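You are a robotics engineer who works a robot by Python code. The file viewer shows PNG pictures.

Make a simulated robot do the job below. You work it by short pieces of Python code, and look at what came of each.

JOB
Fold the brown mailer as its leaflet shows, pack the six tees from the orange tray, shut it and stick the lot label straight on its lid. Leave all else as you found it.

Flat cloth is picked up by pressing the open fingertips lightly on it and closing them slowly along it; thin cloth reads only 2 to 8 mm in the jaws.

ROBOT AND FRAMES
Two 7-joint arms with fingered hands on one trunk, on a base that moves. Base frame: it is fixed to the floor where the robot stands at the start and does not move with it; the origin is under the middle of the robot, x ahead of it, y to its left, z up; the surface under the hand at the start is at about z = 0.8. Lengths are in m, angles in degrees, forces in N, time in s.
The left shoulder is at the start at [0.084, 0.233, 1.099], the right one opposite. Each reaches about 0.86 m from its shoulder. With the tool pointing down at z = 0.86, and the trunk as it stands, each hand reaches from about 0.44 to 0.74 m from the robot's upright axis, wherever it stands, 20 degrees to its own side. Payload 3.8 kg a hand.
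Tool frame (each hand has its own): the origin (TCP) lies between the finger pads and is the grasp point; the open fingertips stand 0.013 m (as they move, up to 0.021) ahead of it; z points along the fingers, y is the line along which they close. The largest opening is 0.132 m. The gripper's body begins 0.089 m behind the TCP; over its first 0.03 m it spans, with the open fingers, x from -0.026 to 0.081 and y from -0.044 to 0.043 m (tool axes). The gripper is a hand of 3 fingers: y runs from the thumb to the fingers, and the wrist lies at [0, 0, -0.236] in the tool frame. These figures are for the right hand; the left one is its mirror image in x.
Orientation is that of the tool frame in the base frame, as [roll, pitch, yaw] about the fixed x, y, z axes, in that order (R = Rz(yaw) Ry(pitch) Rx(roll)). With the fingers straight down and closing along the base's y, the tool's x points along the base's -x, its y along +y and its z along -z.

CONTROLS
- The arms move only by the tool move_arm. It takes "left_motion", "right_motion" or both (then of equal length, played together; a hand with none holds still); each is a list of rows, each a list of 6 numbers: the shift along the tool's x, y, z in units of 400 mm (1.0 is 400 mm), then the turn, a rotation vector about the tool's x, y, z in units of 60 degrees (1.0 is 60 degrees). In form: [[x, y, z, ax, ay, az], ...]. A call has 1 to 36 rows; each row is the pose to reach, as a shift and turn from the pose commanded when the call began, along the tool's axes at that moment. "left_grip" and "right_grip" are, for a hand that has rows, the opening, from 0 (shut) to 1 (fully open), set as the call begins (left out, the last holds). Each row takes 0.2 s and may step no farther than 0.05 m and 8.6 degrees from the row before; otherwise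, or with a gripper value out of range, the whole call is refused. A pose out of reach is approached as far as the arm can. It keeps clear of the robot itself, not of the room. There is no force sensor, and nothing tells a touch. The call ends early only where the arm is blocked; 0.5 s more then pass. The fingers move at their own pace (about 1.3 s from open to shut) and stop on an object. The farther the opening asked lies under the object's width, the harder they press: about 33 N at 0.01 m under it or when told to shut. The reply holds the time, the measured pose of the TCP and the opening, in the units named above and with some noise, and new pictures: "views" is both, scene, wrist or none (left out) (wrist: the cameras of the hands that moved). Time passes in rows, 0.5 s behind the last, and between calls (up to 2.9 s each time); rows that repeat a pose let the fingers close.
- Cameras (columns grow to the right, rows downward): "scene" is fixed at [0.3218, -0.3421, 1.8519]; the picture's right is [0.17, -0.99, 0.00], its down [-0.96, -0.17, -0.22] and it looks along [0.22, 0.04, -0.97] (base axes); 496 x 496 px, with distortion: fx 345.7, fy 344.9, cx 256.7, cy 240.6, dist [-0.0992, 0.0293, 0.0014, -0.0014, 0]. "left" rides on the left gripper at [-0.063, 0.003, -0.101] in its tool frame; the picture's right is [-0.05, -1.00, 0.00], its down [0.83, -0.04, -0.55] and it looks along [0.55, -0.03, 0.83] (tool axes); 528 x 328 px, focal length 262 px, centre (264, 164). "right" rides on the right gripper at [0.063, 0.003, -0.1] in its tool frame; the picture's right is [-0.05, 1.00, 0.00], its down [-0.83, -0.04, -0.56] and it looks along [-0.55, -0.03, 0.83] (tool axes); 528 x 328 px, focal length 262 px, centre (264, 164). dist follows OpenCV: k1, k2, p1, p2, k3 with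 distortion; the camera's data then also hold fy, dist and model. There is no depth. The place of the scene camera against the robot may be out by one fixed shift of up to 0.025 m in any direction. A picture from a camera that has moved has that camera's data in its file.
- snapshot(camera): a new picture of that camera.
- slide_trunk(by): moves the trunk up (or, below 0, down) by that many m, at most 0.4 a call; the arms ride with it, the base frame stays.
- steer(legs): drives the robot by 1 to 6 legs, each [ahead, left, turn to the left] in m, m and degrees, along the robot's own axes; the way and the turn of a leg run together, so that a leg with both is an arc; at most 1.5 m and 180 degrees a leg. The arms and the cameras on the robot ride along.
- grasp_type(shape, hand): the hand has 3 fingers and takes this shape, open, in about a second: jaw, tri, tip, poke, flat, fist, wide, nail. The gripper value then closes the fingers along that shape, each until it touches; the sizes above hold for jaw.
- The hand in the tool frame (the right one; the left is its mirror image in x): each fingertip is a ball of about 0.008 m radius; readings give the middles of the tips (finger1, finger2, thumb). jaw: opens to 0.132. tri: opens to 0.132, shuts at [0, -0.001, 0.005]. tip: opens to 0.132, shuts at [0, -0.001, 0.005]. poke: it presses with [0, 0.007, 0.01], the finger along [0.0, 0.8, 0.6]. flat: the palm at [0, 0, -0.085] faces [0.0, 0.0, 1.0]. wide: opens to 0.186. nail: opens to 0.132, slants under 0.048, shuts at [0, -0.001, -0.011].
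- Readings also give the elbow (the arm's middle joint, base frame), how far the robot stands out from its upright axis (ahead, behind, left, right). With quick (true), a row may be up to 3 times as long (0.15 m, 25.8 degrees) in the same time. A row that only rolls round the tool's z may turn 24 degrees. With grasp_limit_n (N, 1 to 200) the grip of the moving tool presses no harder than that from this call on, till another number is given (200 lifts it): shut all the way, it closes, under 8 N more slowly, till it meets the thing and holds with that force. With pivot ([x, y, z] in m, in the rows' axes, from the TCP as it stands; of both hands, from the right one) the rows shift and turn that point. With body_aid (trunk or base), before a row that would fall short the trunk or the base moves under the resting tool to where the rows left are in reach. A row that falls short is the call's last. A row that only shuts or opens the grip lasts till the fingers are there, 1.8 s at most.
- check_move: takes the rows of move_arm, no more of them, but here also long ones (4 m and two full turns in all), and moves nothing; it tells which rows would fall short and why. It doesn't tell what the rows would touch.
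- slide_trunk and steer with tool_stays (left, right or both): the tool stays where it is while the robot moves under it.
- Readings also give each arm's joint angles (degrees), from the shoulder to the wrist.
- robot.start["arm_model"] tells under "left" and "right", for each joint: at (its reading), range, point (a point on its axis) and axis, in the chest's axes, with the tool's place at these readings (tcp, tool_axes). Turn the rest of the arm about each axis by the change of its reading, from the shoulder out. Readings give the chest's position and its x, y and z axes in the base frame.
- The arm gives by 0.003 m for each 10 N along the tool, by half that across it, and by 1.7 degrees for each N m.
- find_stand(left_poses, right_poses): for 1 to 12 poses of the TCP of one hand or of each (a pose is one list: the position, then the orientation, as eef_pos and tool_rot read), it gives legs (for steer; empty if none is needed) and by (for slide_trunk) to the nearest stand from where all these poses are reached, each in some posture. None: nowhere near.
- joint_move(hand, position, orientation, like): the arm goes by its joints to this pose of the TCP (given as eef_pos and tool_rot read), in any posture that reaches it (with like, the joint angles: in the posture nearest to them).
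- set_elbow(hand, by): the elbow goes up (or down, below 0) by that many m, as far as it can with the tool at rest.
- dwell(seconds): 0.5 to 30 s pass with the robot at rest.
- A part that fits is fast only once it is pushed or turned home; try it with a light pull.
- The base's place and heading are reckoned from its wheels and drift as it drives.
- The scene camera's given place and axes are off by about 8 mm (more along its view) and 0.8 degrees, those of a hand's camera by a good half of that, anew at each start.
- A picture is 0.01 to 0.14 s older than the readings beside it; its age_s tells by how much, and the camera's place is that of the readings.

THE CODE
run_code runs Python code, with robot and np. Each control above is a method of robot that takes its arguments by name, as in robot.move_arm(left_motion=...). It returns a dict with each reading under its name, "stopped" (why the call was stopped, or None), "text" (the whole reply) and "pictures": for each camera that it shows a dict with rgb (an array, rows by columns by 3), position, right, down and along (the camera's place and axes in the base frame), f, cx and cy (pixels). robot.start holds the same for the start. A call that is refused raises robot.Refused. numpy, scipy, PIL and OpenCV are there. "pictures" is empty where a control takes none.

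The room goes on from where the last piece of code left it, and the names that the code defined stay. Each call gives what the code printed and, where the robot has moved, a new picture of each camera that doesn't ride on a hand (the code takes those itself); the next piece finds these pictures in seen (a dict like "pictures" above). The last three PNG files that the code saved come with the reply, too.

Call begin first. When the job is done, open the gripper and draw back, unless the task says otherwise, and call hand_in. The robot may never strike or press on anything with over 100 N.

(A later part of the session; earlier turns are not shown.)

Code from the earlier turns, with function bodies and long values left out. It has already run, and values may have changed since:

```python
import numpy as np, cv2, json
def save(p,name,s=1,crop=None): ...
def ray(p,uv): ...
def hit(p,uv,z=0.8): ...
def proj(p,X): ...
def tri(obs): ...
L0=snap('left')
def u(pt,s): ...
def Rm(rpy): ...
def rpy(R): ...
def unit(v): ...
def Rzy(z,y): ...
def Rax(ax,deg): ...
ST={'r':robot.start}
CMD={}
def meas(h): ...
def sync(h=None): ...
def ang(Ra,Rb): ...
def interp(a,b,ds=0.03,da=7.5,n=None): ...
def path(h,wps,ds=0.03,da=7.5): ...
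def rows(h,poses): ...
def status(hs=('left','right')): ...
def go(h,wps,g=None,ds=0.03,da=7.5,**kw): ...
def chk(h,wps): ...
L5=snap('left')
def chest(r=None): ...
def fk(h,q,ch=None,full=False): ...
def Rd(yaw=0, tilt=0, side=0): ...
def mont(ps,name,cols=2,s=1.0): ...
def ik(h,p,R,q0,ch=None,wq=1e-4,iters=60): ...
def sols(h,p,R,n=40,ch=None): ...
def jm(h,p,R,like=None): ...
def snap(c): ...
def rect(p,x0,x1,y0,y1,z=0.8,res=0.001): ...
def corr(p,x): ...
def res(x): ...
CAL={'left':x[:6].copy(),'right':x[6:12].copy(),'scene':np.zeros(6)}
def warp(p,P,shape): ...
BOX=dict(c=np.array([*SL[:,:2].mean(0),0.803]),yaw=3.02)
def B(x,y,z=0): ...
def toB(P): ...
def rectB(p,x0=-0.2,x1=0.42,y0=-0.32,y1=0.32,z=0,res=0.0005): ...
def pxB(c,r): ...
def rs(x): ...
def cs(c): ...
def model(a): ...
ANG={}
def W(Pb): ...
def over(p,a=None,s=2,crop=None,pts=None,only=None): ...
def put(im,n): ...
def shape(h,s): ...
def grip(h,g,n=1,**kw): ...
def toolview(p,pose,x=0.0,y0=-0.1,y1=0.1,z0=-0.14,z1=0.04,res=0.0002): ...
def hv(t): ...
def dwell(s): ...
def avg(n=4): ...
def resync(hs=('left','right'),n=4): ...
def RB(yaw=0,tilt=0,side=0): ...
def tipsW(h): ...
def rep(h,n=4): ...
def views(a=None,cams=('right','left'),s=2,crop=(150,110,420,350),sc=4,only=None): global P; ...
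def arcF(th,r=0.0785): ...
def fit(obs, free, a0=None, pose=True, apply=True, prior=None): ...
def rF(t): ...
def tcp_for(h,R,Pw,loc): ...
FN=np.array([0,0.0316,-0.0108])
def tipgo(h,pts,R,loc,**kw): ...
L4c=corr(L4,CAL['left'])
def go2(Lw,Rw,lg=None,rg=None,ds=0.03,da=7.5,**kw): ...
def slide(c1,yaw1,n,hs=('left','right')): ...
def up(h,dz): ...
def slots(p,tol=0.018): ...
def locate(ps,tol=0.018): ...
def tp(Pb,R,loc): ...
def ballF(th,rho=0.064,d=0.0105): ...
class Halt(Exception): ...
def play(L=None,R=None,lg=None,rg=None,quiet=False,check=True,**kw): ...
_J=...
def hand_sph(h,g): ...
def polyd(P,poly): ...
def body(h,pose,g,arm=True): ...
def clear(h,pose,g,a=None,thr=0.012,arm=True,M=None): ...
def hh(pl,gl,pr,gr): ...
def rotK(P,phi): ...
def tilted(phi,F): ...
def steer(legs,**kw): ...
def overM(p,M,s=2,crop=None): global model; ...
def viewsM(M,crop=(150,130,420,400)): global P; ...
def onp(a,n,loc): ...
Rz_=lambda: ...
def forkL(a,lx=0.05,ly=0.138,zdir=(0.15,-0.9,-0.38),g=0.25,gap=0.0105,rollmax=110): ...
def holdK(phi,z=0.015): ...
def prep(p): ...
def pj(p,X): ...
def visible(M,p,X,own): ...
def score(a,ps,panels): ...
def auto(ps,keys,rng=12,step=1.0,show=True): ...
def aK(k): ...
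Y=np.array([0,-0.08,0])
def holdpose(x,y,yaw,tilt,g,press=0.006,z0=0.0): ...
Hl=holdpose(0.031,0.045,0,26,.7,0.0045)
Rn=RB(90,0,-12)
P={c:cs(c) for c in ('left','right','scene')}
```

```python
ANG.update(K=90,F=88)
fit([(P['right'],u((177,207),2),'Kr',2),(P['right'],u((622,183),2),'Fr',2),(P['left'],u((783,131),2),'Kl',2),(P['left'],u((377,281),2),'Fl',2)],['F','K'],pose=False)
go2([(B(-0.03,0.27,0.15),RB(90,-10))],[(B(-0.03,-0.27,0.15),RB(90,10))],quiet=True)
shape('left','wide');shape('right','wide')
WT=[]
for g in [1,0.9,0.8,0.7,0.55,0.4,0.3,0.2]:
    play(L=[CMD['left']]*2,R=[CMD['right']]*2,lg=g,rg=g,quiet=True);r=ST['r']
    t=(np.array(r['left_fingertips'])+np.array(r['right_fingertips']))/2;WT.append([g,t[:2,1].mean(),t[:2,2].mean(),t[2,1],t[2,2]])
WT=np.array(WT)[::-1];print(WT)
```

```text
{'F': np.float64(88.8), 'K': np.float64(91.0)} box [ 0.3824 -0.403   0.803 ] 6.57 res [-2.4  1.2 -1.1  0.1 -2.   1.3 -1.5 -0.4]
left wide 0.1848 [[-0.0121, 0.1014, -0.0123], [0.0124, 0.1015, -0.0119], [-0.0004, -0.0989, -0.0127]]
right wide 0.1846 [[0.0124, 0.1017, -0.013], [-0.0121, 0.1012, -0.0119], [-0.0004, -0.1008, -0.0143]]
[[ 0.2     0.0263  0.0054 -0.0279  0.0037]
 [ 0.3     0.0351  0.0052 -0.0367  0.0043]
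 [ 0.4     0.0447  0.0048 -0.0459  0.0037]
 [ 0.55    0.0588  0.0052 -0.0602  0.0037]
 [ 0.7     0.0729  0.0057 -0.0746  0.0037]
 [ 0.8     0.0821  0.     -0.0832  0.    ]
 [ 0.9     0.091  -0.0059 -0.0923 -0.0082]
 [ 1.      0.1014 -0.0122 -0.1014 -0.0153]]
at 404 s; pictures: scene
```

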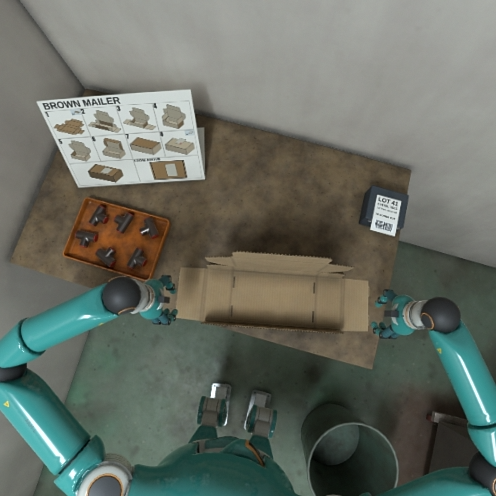

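```python
ANG.update(F=88,K=90)
_J[1.41]=([(.076,-.063),(.100,-.036),(.102,-.0125)],[(-.072,-.061),(-.099,-.037),(-.101,-.015)])
import inspect
_old=hand_sph
def hand_sph(h,g):
    if g=='nail': f,t=np.array([(.067,-.054),(.055,-.019),(.0315,-.011)]),np.array([(-.066,-.052),(-.054,-.018),(-.032,-.012)])
    else:
        ks=[0,.4,1,1.41];f,t=[np.array([[np.interp(g,ks,[_J[k][s][i][j] for k in ks]) for j in (0,1)] for i in range(3)]) for s in (0,1)]
    S=[]
    def cap(a,b,r,n,tag):
        for p in np.linspace(a,b,n): S.append((p,r,tag))
    for x,ch,b,nm in ((.012,f,(.032,-.096),'f'),(-.012,f,(.032,-.096),'f'),(0,t,(-.03,-.091),'t')):
        c=[np.array([x,*b])]+[np.array([x,*q]) for q in ch]
        cap(c[0],c[1],.011,7,nm+'1');cap(c[1],c[2],.0095,6,nm+'2');cap(c[2],c[3],.008,5,nm+'3')
    cap((0,-.019,-.112),(0,.019,-.112),.028,4,'palm');cap((0,0,-.13),(0,0,-.236),.035,6,'neck')
    sx=1 if h=='right' else -1
    cap((sx*.068,0,-.107),(sx*.085,0,-.135),.017,3,'cam');cap((sx*.04,0,-.15),(sx*.08,0,-.14),.012,3,'cam');cap((-sx*.04,0,-.13),(-sx*.05,0,-.135),.016,2,'aux')
    return np.array([s[0] for s in S]),np.array([s[1] for s in S]),[s[2] for s in S]
def earpose(sy,thF,thK,rho=0.052,hz=0.032,tilt=50,extra=0.0):
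    def ball(sx,th,e):
        t=np.radians(th);d=np.array([-sx*np.sin(t),sy*np.cos(t),0]);o=np.array([sx*np.cos(t),sy*np.sin(t),0])
        return np.array([sx*0.0815,sy*0.125,hz])+rho*d+(0.0105+e)*o
    Tf=ball(-1,thF,extra+0.012*np.cos(np.radians(tilt))*abs(np.sin(np.radians(thF))));Tt=ball(1,thK,extra)
    v=Tf-Tt;dist=np.linalg.norm(v);g=float(np.interp(dist,WT[:,1]-WT[:,3],WT[:,0]))
    yaw=np.degrees(np.arctan2(v[1],v[0]))-90;R=RB(yaw,-sy*tilt)
    loc=np.array([0,np.interp(g,WT[:,0],WT[:,1]+WT[:,3])/2,np.interp(g,WT[:,0],WT[:,2]+WT[:,4])/2])
    return tp((Tf+Tt)/2,R,loc),g
for th in (0,20,45,70,90,110,125,135):
    a=dict(ANG,Fl=th,Fr=th,Kl=th,Kr=th);pl,g=earpose(1,th,th);pr,_=earpose(-1,th,th)
    print(th,round(g,2),toB(pl[0]),clear('left',pl,g*1.41,a,0.01),clear('right',pr,g*1.41,a,0.01))
for h,sy in (('left',1),('right',-1)):
    p0=earpose(sy,0,0,extra=0.009)[0]
    print(chk(h,[(p0[0]+B(0,sy*0.05,0.08)-B(0,0,0),p0[1]),p0]+[earpose(sy,t,t)[0] for t in (0,45,90,135)]))
```

```text
0 0.9 [-0.0006  0.1714  0.0273] {'Fl': (-8, 'f2'), 'Kl': (-9, 't2')} {'Fr': (-8, 'f2'), 'Kr': (-9, 't2')}
20 0.71 [-0.0021  0.1811  0.0346] {'Fl': (1, 'f3'), 'Kl': (2, 't3')} {'Fr': (1, 'f3'), 'Kr': (2, 't3')}
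45 0.49 [-0.0025  0.1745  0.0348] {'Fl': (2, 'f3'), 'Kl': (3, 't3')} {'Fr': (2, 'f3'), 'Kr': (3, 't3')}
70 0.32 [-0.0017  0.1597  0.035 ] {'Fl': (2, 'f3'), 'Kl': (3, 't3')} {'Fr': (2, 'f3'), 'Kr': (3, 't3')}
90 0.23 [-0.0004  0.1429  0.035 ] {'Fl': (2, 'f3'), 'Kl': (3, 't3')} {'Fr': (2, 'f3'), 'Kr': (3, 't3')}
110 0.21 [0.0008 0.124  0.0349] {'Fl': (3, 'f3'), 'Kl': (4, 't3')} {'Fr': (3, 'f3'), 'Kr': (4, 't3')}
125 0.25 [0.0013 0.11   0.035 ] {'Fl': (3, 'f3'), 'Kl': (3, 't3')} {'Fr': (3, 'f3'), 'Kr': (3, 't3')}
135 0.3 [0.0013 0.1013 0.0351] {'Fl': (0, 'f2'), 'Kl': (3, 't3')} {'Fr': (0, 'f2'), 'Kr': (3, 't3')}
every row is in reach
left fingertips at the last pose, as now bent (base frame): [[0.345, -0.299, 0.825], [0.347, -0.315, 0.843], [0.401, -0.302, 0.835]]
every row is in reach
right fingertips at the last pose, as now bent (base frame): [[0.371, -0.51, 0.824], [0.368, -0.496, 0.843], [0.423, -0.495, 0.835]]
at 404 s; pictures: scene
```

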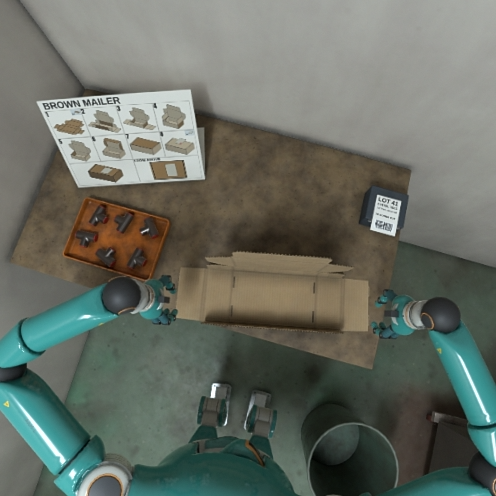

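```python
def ep(sy,th,thK=None,extra=0.0,rho=None):
    return earpose(sy,th,th if thK is None else thK,rho=rho or float(np.interp(th,[0,30,110,135],[0.069,0.054,0.054,0.058])),hz=0.034,tilt=44,extra=extra)
for th in (0,10,20,45,90,125,135):
    a=dict(ANG,Fl=th,Fr=th,Kl=th,Kr=th);pl,g=ep(1,th)
    print(th,round(g,2),clear('left',pl,g*1.41,a,0.012))
st=[ep(s,0,extra=0.009,rho=0.1)[0] for s in (1,-1)];st2=[ep(s,0,extra=0.009)[0] for s in (1,-1)]
print(clear('left',st[0],1.41),clear('left',st2[0],1.41));C,r_,t_=body('left',st[0],1.41,False);print(C[[i for i,t in enumerate(t_) if t=='cam']])
play(L=[CMD['left']]*2,R=[CMD['right']]*2,lg=1,rg=1,quiet=True)
go2([(st[0][0]+B(0,0.04,0.06)-B(0,0,0),st[0][1]),st[0]],[(st[1][0]+B(0,-0.04,0.06)-B(0,0,0),st[1][1]),st[1]],ds=0.02)
resync()
go2([st2[0]],[st2[1]],ds=0.01)
views(ANG,crop=(150,170,420,400))
```

```text
0 0.9 {'Fl': (-3, 'f2'), 'Kl': (1, 't3')}
10 0.79 {'Fl': (2, 'f3'), 'Kl': (2, 't2')}
20 0.69 {'Fl': (1, 'f3'), 'Kl': (2, 't3')}
45 0.48 {'Fl': (2, 'f3'), 'Kl': (3, 't3')}
90 0.21 {'Fl': (2, 'f3'), 'Kl': (3, 't3')}
125 0.2 {'Fl': (3, 'f2'), 'Kl': (4, 't3')}
135 0.24 {'Fl': (-1, 'f2'), 'K': (10, 't1'), 'Kl': (3, 't3')}
{} {'Fl': (2, 'f2'), 'Kl': (6, 't2')}
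[[ 0.3436 -0.0663  0.857 ]
 [ 0.3418 -0.0506  0.8612]
 [ 0.34   -0.0348  0.8654]
 [ 0.3425 -0.0566  0.9074]
 [ 0.3413 -0.0458  0.8899]
 [ 0.34   -0.035   0.8724]]
left pos [ 0.3575 -0.1865  0.8262] rpy [-179.8, -43.7, -83.3] err mm [-0.2  2.2 -1.1] deg 0.4 w 0.1856 q [73.3, 78.8, -58.0, 103.6, -60.5, 49.0, 32.1] elb [0.1048, 0.1498, 1.0581]
right pos [ 0.4079 -0.6177  0.8277] rpy [-179.8, 43.8, -83.1] err mm [ 0.8 -0.5  0.4] deg 0.3 w 0.1848 q [96.4, 75.1, -89.5, 72.4, -31.4, 67.3, -8.4] elb [0.1511, -0.833, 1.1037]
left pos [ 0.3624 -0.219   0.828 ] rpy [179.8, -44.4, -83.3] err mm [1.1 0.5 0.7] deg 0.4 w 0.186 q [75.4, 74.3, -59.9, 103.3, -64.1, 47.5, 36.9] elb [0.1165, 0.1346, 1.0521]
right pos [ 0.4031 -0.5867  0.8268] rpy [180.0, 43.8, -83.1] err mm [-0.4 -0.3 -0.5] deg 0.4 w 0.1861 q [96.8, 73.5, -90.2, 76.1, -32.3, 63.3, -5.3] elb [0.1545, -0.8277, 1.1039]
at 412 s; pictures: scene, a.png, b.png, c.png
```

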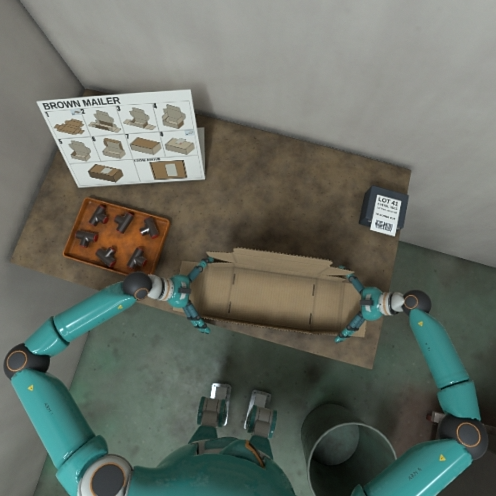

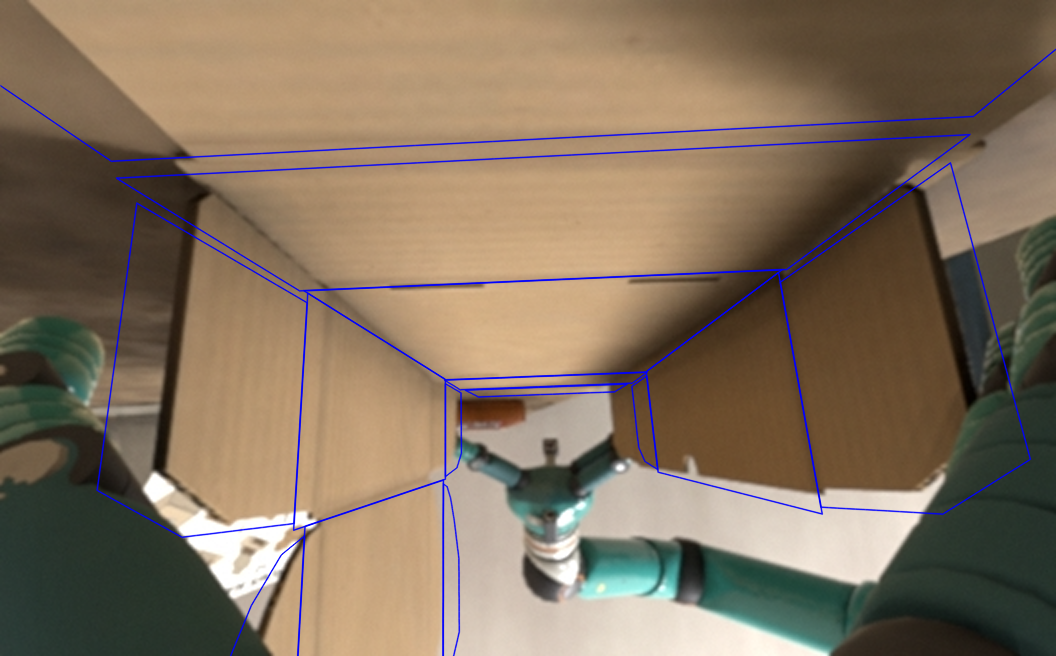

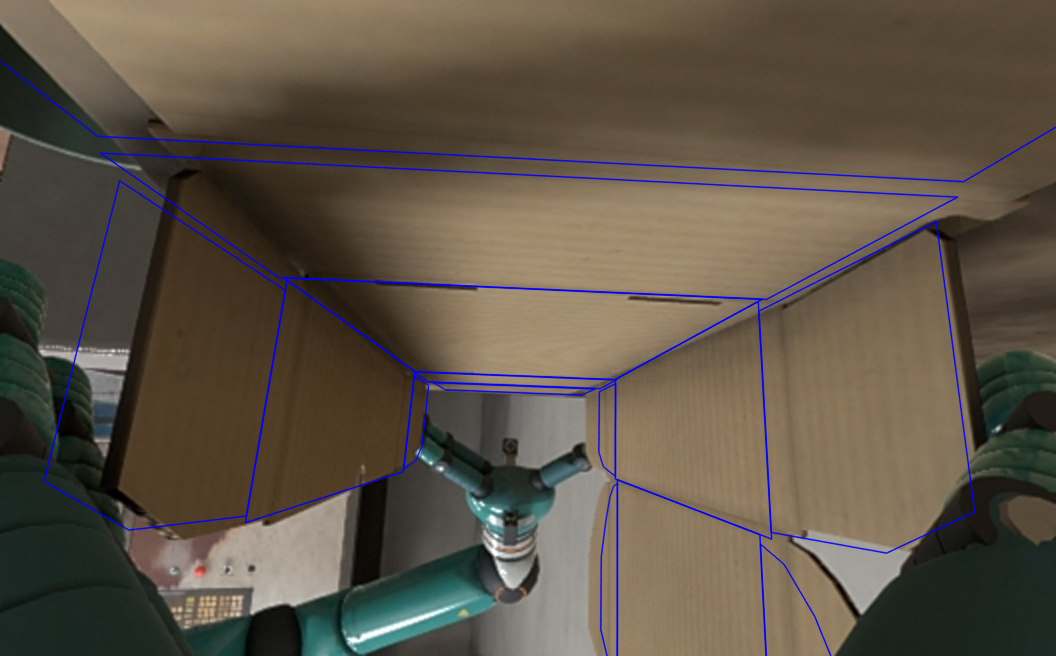

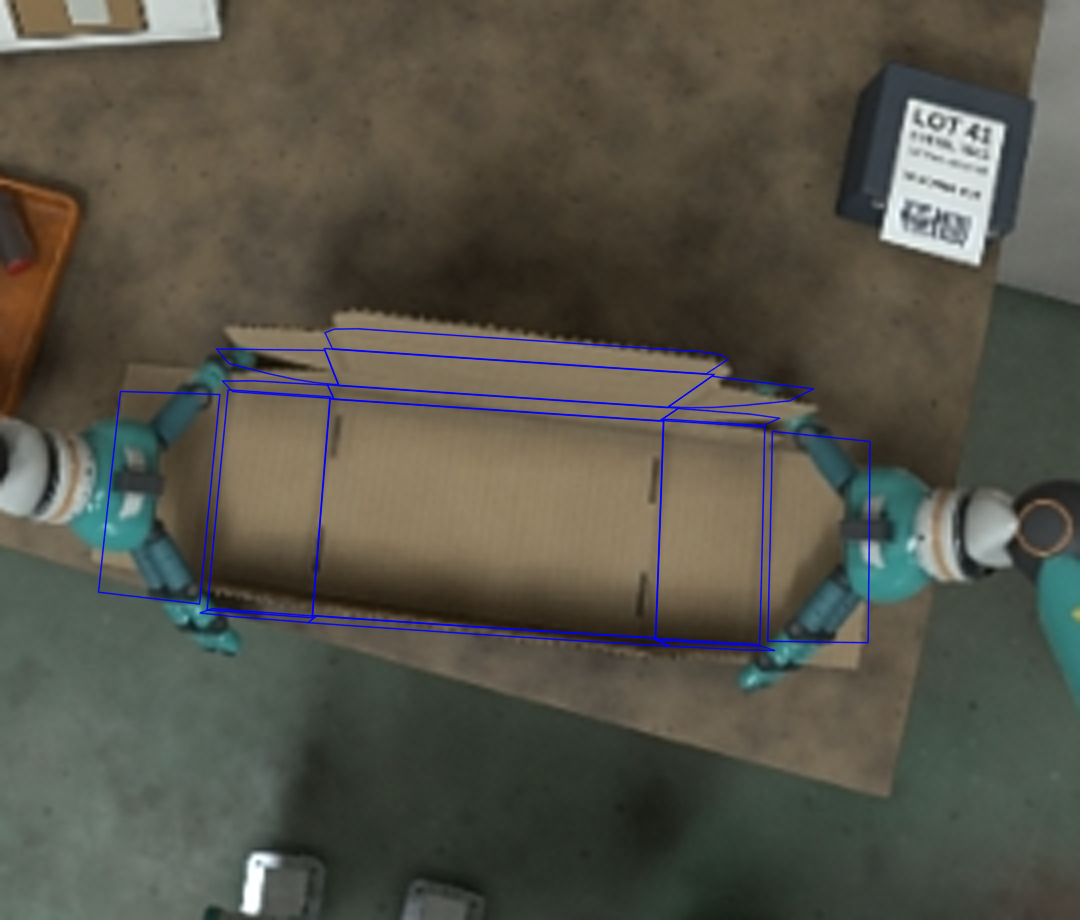

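```python
fit([(P['scene'],u((337,436),4)+[150,170],'base',[0.0433,0.1223]),(P['scene'],u((655,479),4)+[150,170],'base',[0.0433,-0.1223]),(P['scene'],u((642,595),4)+[150,170],'base',[-0.0433,-0.1223]),
 (P['right'],u((437,287),2),'base',[0.0433,-0.1223]),(P['right'],u((674,281),2),'base',[-0.0433,-0.1223]),(P['left'],u((426,286),2),'base',[-0.0433,0.1223]),(P['left'],u((674,300),2),'base',[0.0433,0.1223])],[])
def ears(ths,thK=None,**kw):
    for th in ths:
        (pl,g),(pr,_)=ep(1,th,**kw),ep(-1,th,**kw)
        go2([pl],[pr],g,g,quiet=True)
    ANG.update(Fl=th,Fr=th,Kl=th,Kr=th)
ears([0],extra=0.006)
ears([0,8,16,24,32,40,48])
views(ANG,crop=(150,170,420,400))
```

```text
{} box [ 0.384  -0.4008  0.803 ] 2.92 res [-0.4  0.1 -0.2 -0.2  0.2 -0.5 -1.4  1.   1.7  1.   0.4 -0.6 -0.3  0.1]
at 418 s; pictures: scene, a.png, b.png, c.png
```

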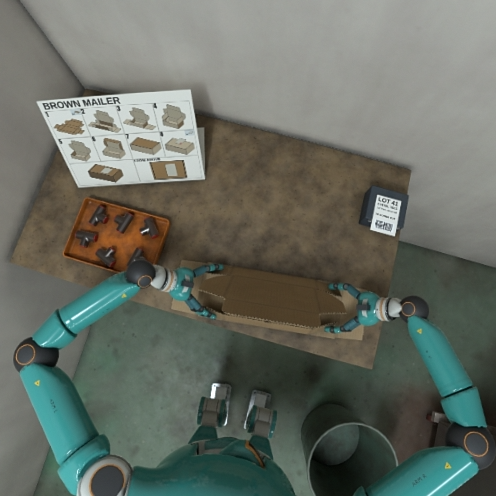

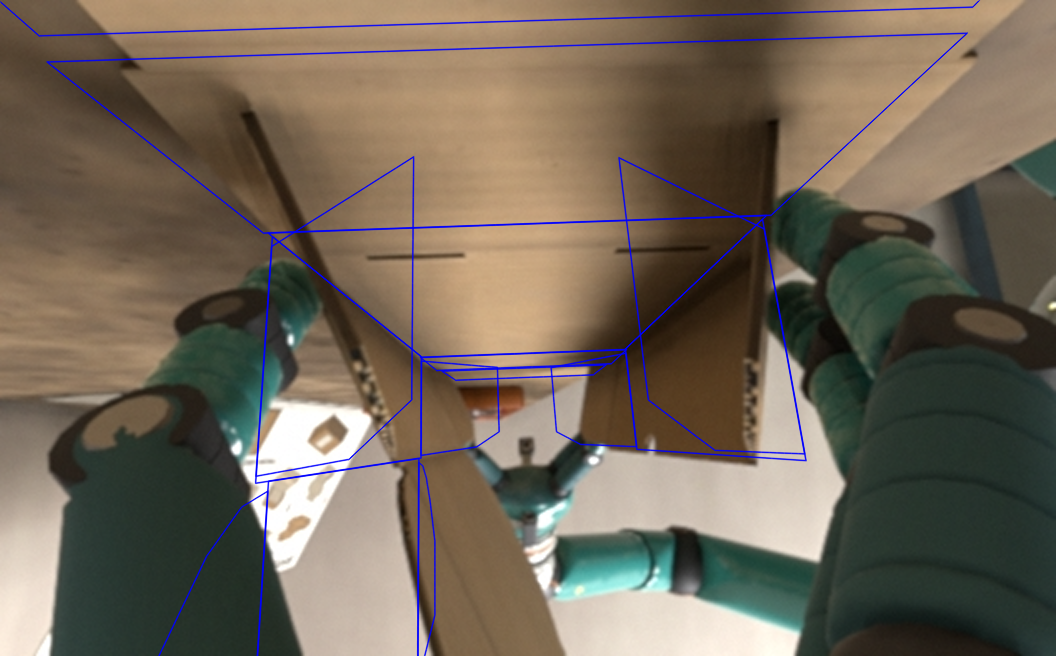

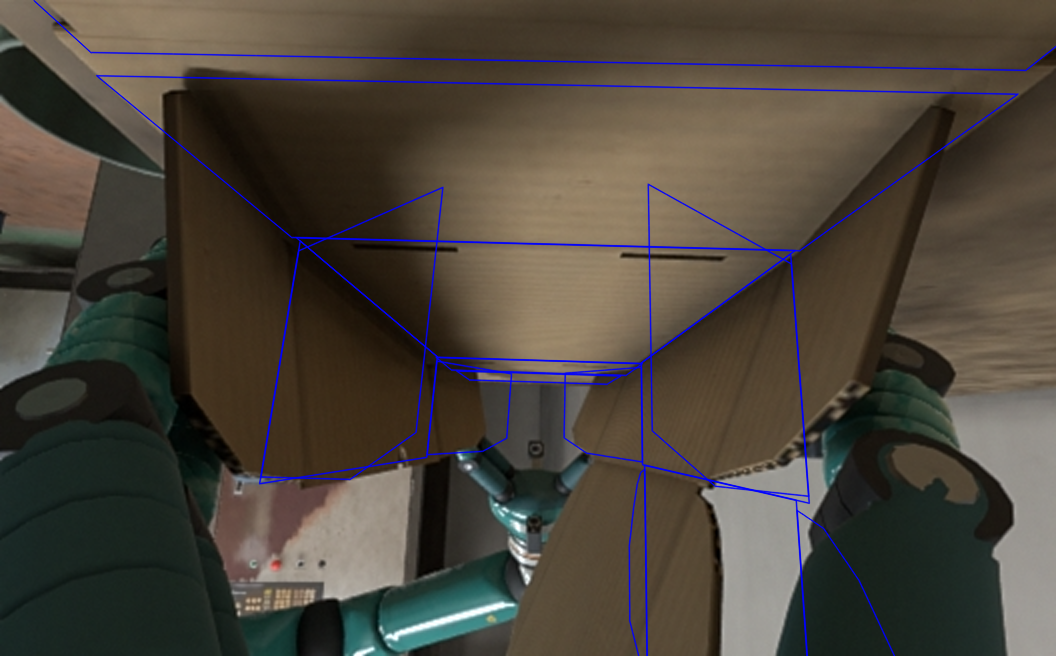

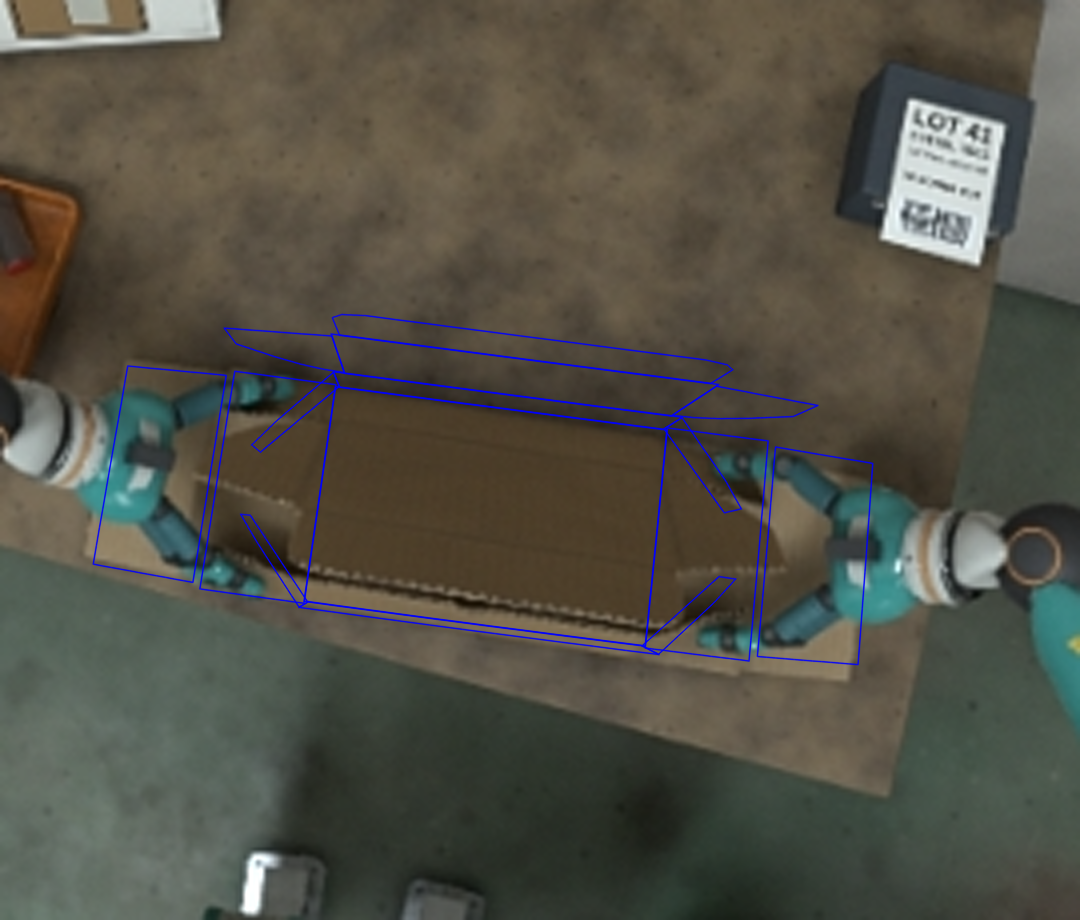

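```python
ears([36,24,12,0]);ears([0],extra=0.009);ears([0],extra=0.009,rho=0.085)
ANG.update(Fl=0,Fr=0,Kl=0,Kr=0)
views(ANG,crop=(150,170,420,400))
```

```text
at 423 s; pictures: scene, a.png, b.png, c.png
```

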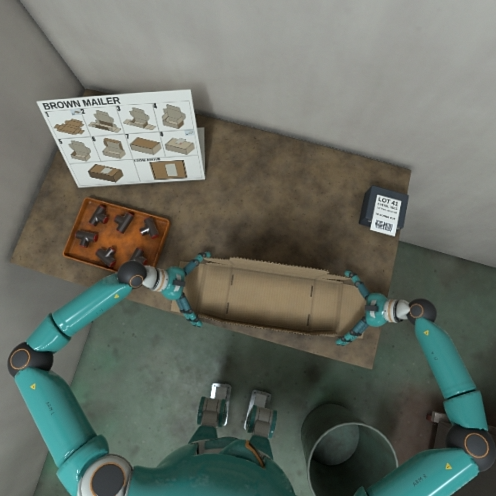

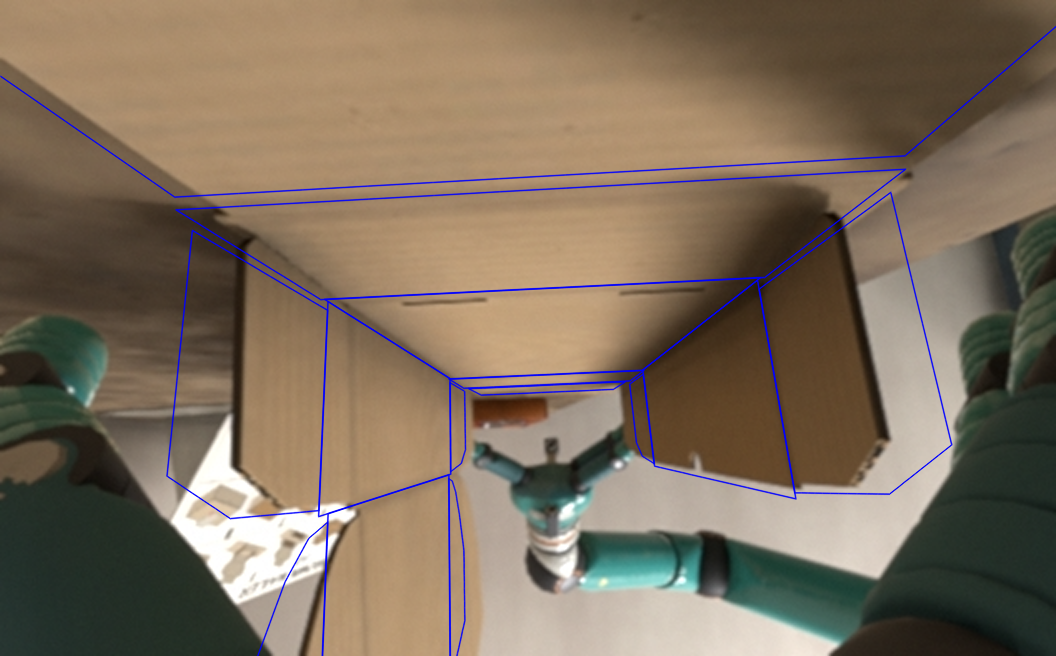

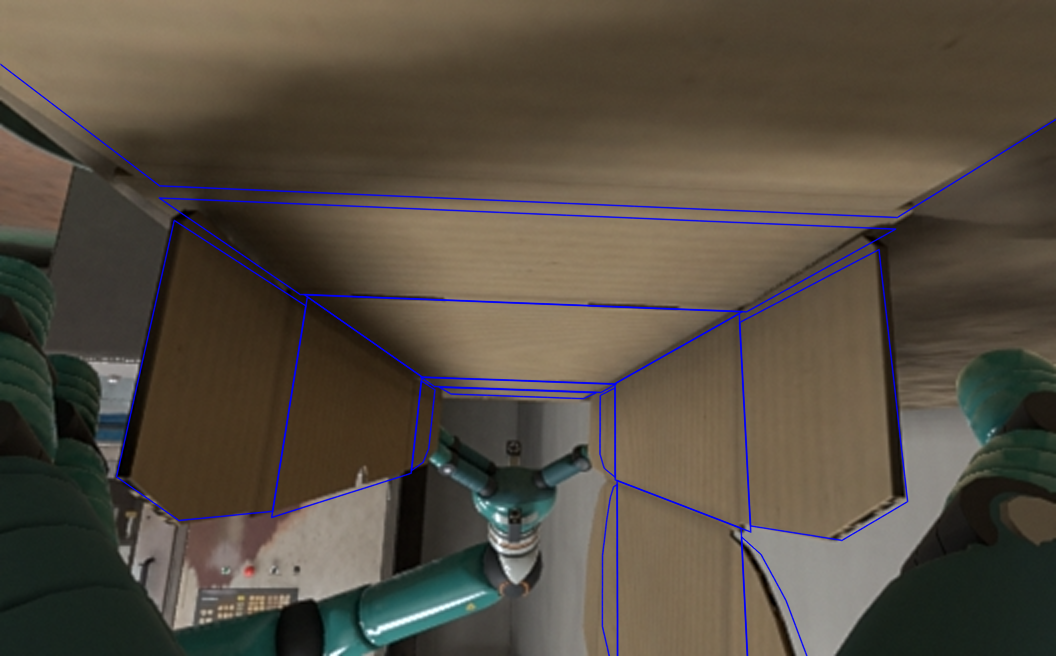

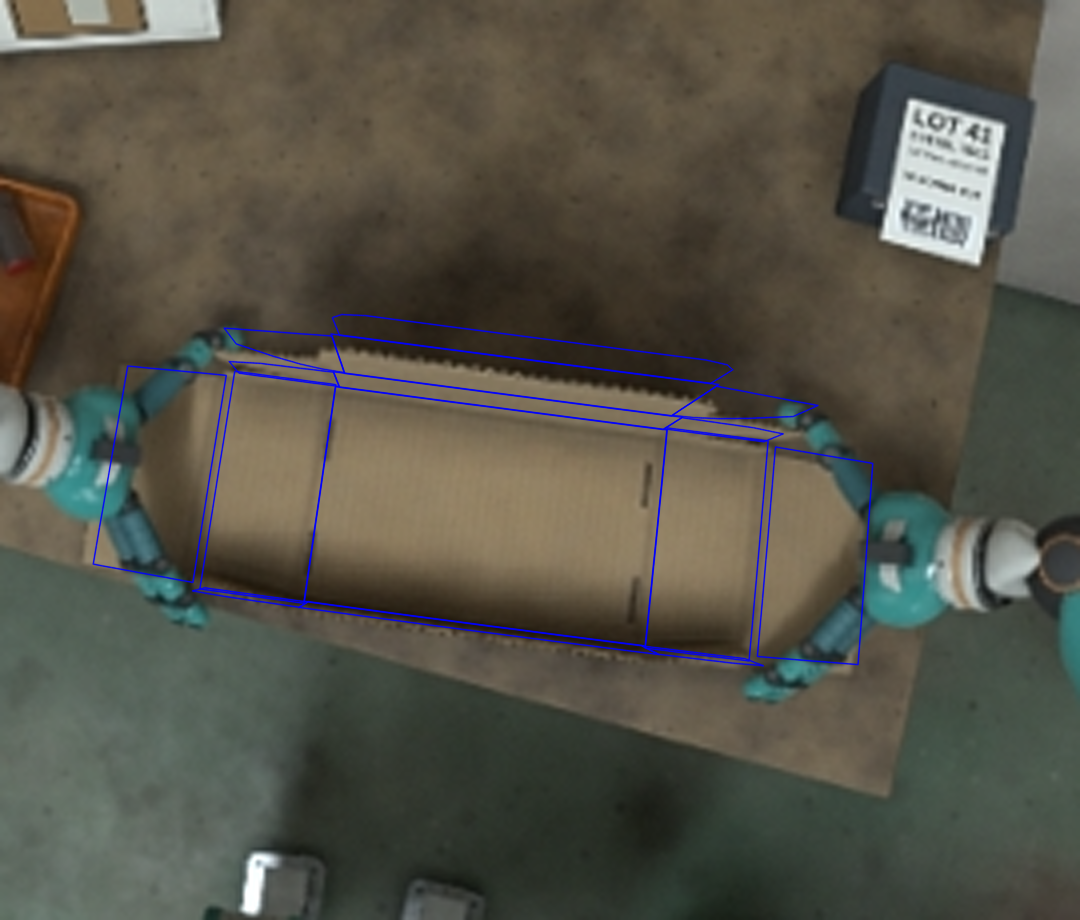

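```python
def outw(h,dy,dz): 
    s=1 if h=='left' else -1
    return (CMD[h][0]+B(0,s*dy,dz)-B(0,0,0),None)
go2([outw('left',0.025,0.01),outw('left',0.04,0.08)],[outw('right',0.025,0.01),outw('right',0.04,0.08)],ds=0.015,quiet=True)
shape('right','jaw')
go('right',[(B(-0.01,-0.25,0.16),RB(90,10)),(B(-0.01,-0.11,0.15),RB(90,0))],g=0.6,quiet=True)
BOX['c']=BOX['c']+[0,0.007,0]
P={c:cs(c) for c in ('left','right','scene')};locate([P['left'],P['right']]);ANG.update(K=92,Fl=3,Kl=3,Fr=5,Kr=5)
views(ANG,crop=(150,170,420,400))
```

```text
right jaw 0.1319 [[0.0113, 0.0748, 0.0056], [-0.0121, 0.0747, 0.005], [-0.0006, -0.0756, 0.004]]
box [ 0.3798 -0.3927  0.803 ] 2.35 [0, 1, 2, 3, 0, 1] res mm [0.1 0.4 0.1 0.1 0.3 0.4]
at 429 s; pictures: scene, a.png, b.png, c.png
```

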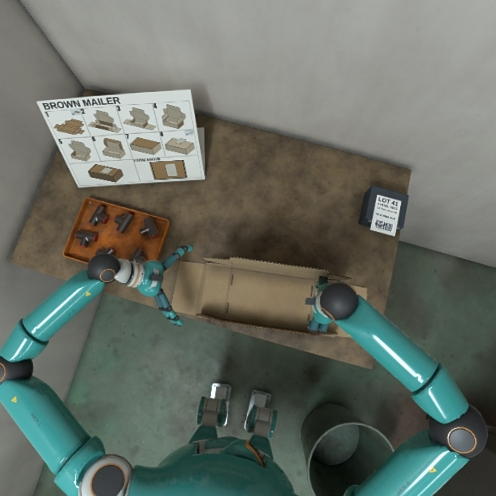

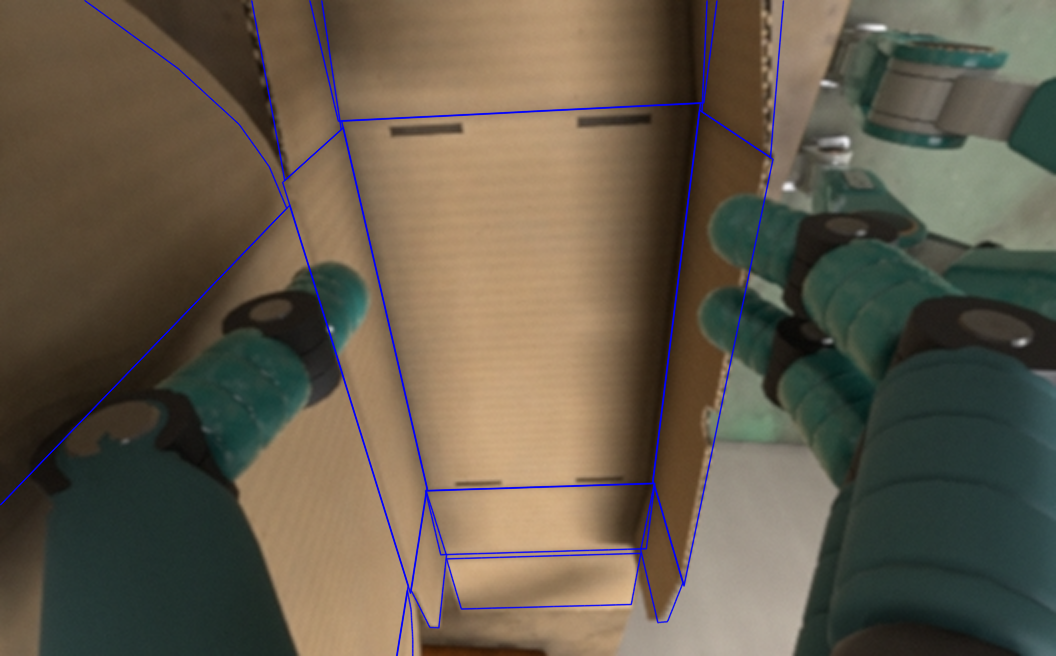

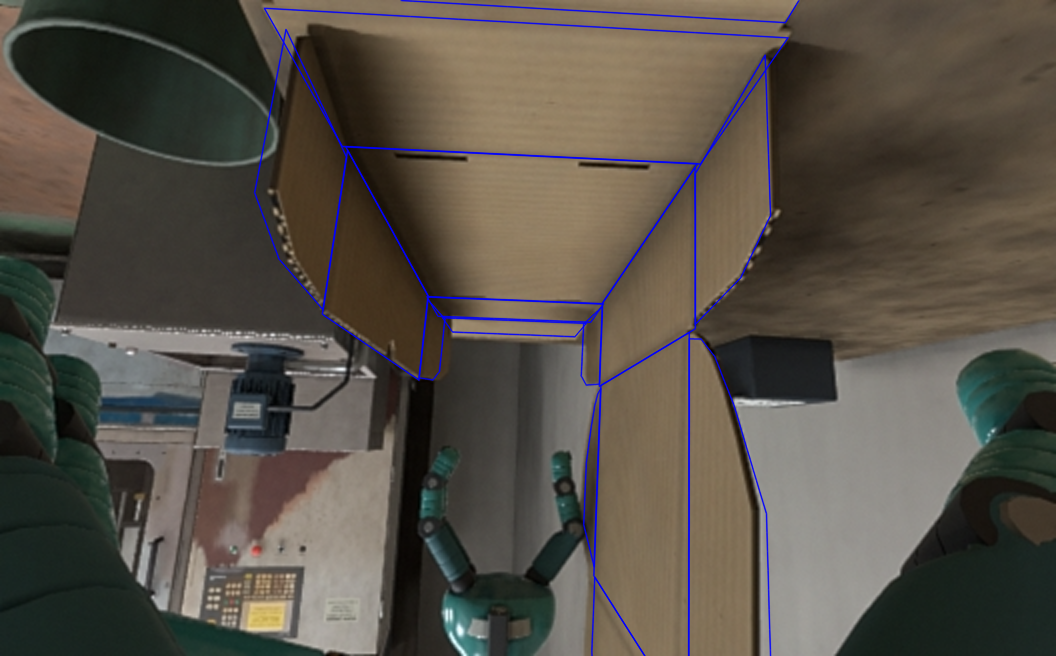

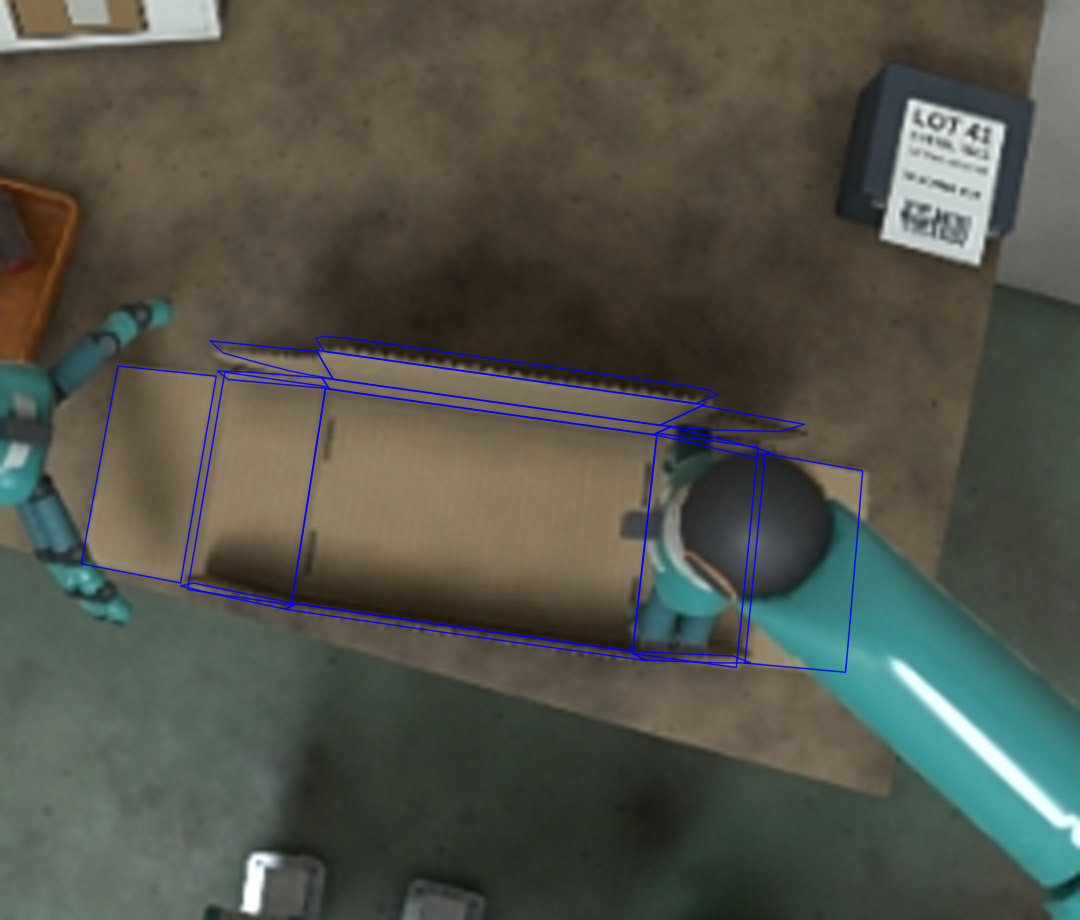

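```python
S3=cs('scene');L5c=corr(L5,CAL['left'])
print(tri([(L5c,u((450,103),2)),(L4c,u((738,205),2)),(corr(L0,CAL['left']),u((463,112),2))]))
TRAY=hit(S3,[(64,254),(149,280),(170,221),(86,197)],0.823);print(TRAY)
def trayclear(h,pose,g):
    C,r,t=body(h,pose,g);d=polyd(C,TRAY)-r;k=np.argmin(d);return round(d[k]*1000),t[k]
def ep(sy,th,thK=None,extra=0.0,rho=None):
    return earpose(sy,th,th if thK is None else thK,rho=rho or float(np.interp(th,[0,30,110,135],[0.069,0.056,0.056,0.058])),hz=0.027,tilt=42,extra=extra)
for th in (0,20,45,90,125,135):
    a=dict(ANG,Fl=th,Kl=th);pl,g=ep(1,th)
    print(th,round(g,2),clear('left',pl,g*1.41,a,0.012),trayclear('left',pl,g*1.41),hh(pl,g*1.41,(B(0,-0.03,0.01),RB(90)),0.9))
print(trayclear('left',ep(1,0,extra=0.009,rho=0.09)[0],1.41))
def brace(h,y):
    go(h,[(B(0.0,y,0.14),RB(90))],g=0.6,quiet=True);resync([h],3)
    go(h,[(B(0.001,y,0.02),RB(90))],ds=0.02,quiet=True)
    grip(h,0.9,2)
    go(h,[(B(0.001,y,0.0085),RB(90))],ds=0.005,quiet=True);rep(h,2)
brace('right',-0.03)
views(ANG,crop=(150,170,420,400))
```

```text
(array([ 0.3717, -0.0245,  0.8309]), [np.float64(0.0028859322746215403), np.float64(0.0013994519906251417), np.float64(0.0015216819961955395)])
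[[ 0.3962  0.254   0.823 ]
 [ 0.3685 -0.0294  0.823 ]
 [ 0.5589 -0.0492  0.823 ]
 [ 0.5881  0.2383  0.823 ]]
0 0.9 {'Fl': (-4, 'f2'), 'Kl': (2, 't2')} (33, 'cam') (186, 'f3', 'f2')
20 0.68 {'Fl': (2, 'f3'), 'Kl': (3, 't3'), 'Sl': (11, 'f3')} (41, 'cam') (177, 'f3', 'f2')
45 0.47 {'Fl': (2, 'f3'), 'Kl': (4, 't3'), 'Sl': (10, 'f3')} (46, 'cam') (167, 'f3', 'aux')
90 0.2 {'Fl': (2, 'f3'), 'Kl': (3, 't3'), 'Sl': (11, 'f3')} (68, 'cam') (137, 'f3', 'aux')
125 0.2 {'base': (11, 'f3'), 'Fl': (3, 'f2'), 'K': (11, 't1'), 'Kl': (3, 't3')} (97, 'cam') (106, 'f3', 'f1')
135 0.24 {'base': (11, 'f3'), 'Fl': (-1, 'f2'), 'K': (8, 't1'), 'Kl': (2, 't1')} (106, 'cam') (95, 'f3', 'f1')
(24, 'cam')
right g 0.9 w 0.1165 [[0.0117, 0.0669, 0.0051], [-0.0121, 0.0671, 0.0041], [-0.0001, -0.0693, 0.0035]]
right cmd [ 0.001  -0.03    0.0085] meas [ 0.0022 -0.0295  0.0126] d [1.2 0.5 4.1] rot [-0.2 -0.2  0. ] tipsB [[-0.0657, -0.0411, 0.0086], [-0.0657, -0.0168, 0.008], [0.0715, -0.0294, 0.0088]]
at 437 s; pictures: scene, a.png, b.png, c.png
```

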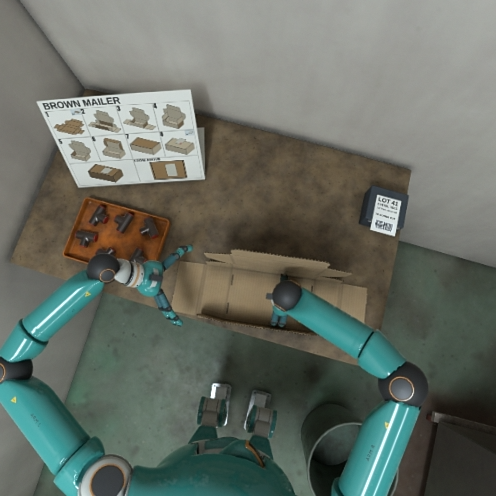

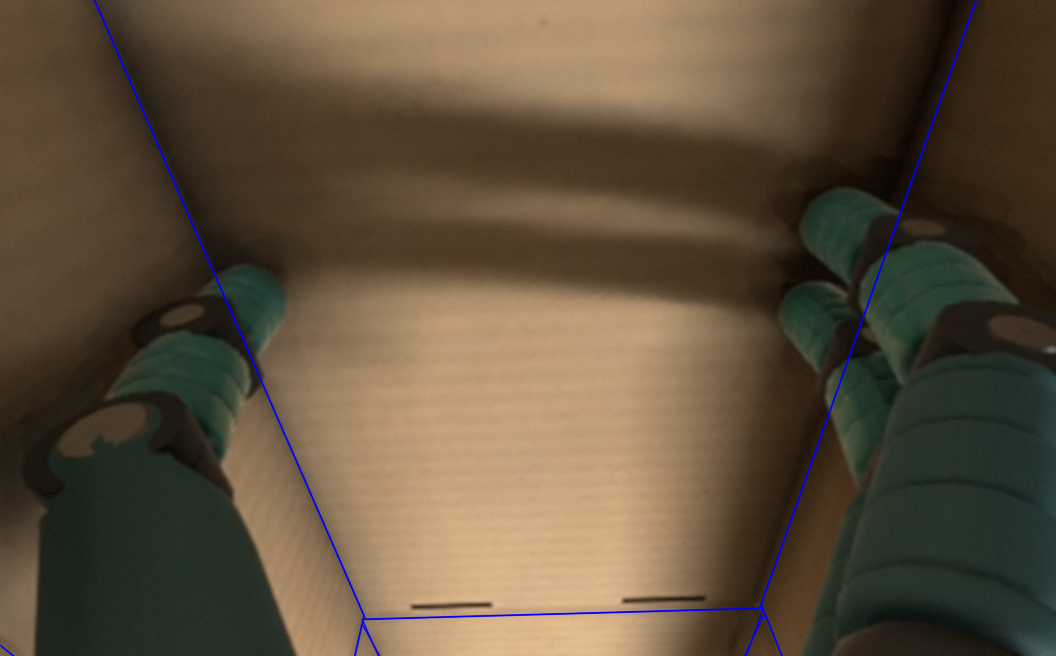

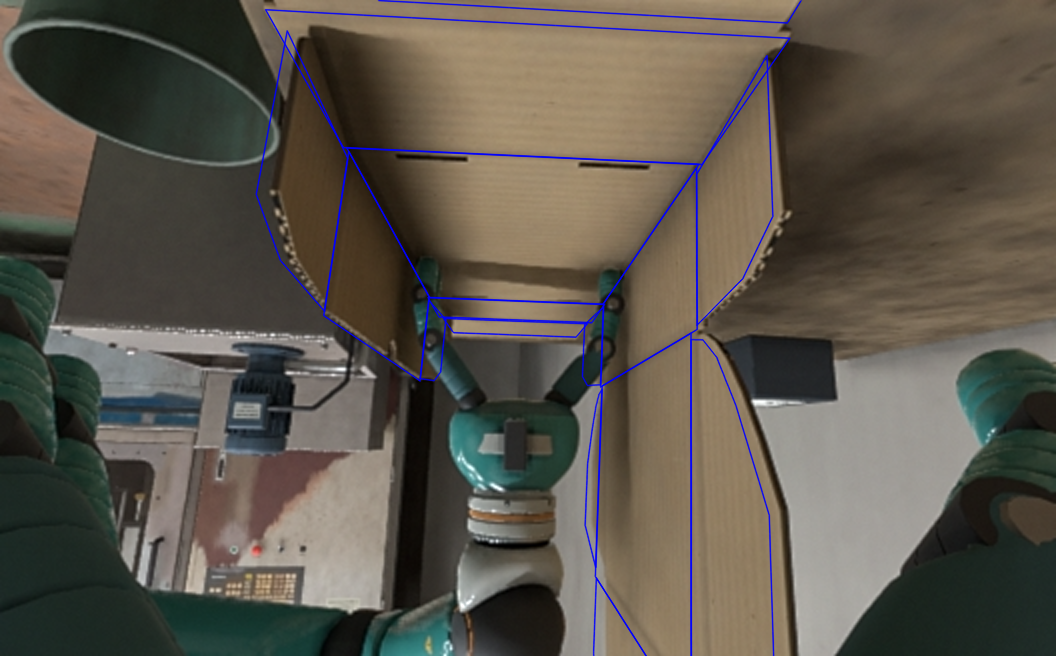

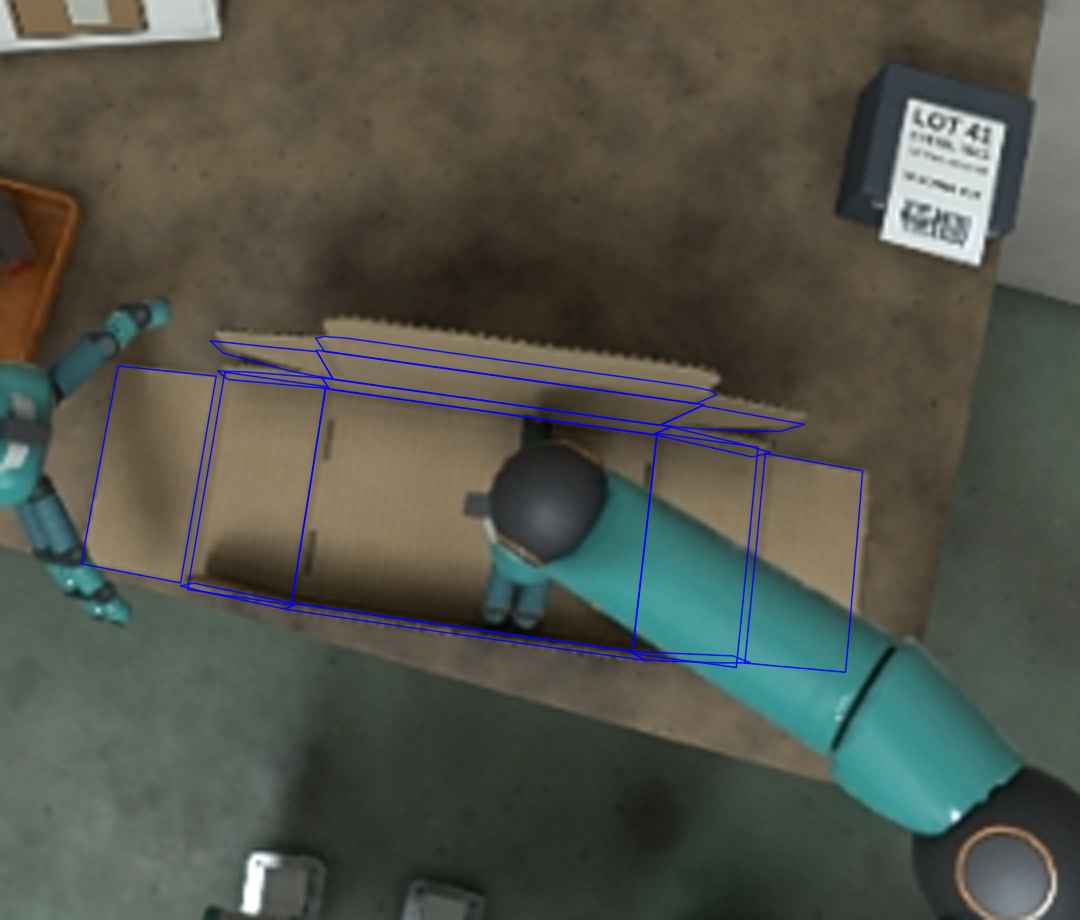

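```python
ANG.update(K=89,F=88)
def ears1(h,ths,**kw):
    sy=1 if h=='left' else -1;m=h[0]
    for th in ths:
        tF,tK=th if isinstance(th,tuple) else (th,th)
        p,g=ep(sy,tF,tK,**kw);go(h,[p],g,quiet=True)
    ANG.update({'F'+m:tF,'K'+m:tK})
p=ep(1,0,extra=0.009,rho=0.09)[0]
go('left',[(p[0]+[0,0.01,0.04],p[1]),p],ds=0.02,quiet=True)
ears1('left',[0],extra=0.009)
ears1('left',[0,8,16,24,32,40,50])
views(ANG,crop=(150,170,420,400))
```

```text
at 445 s; pictures: scene, a.png, b.png, c.png
```

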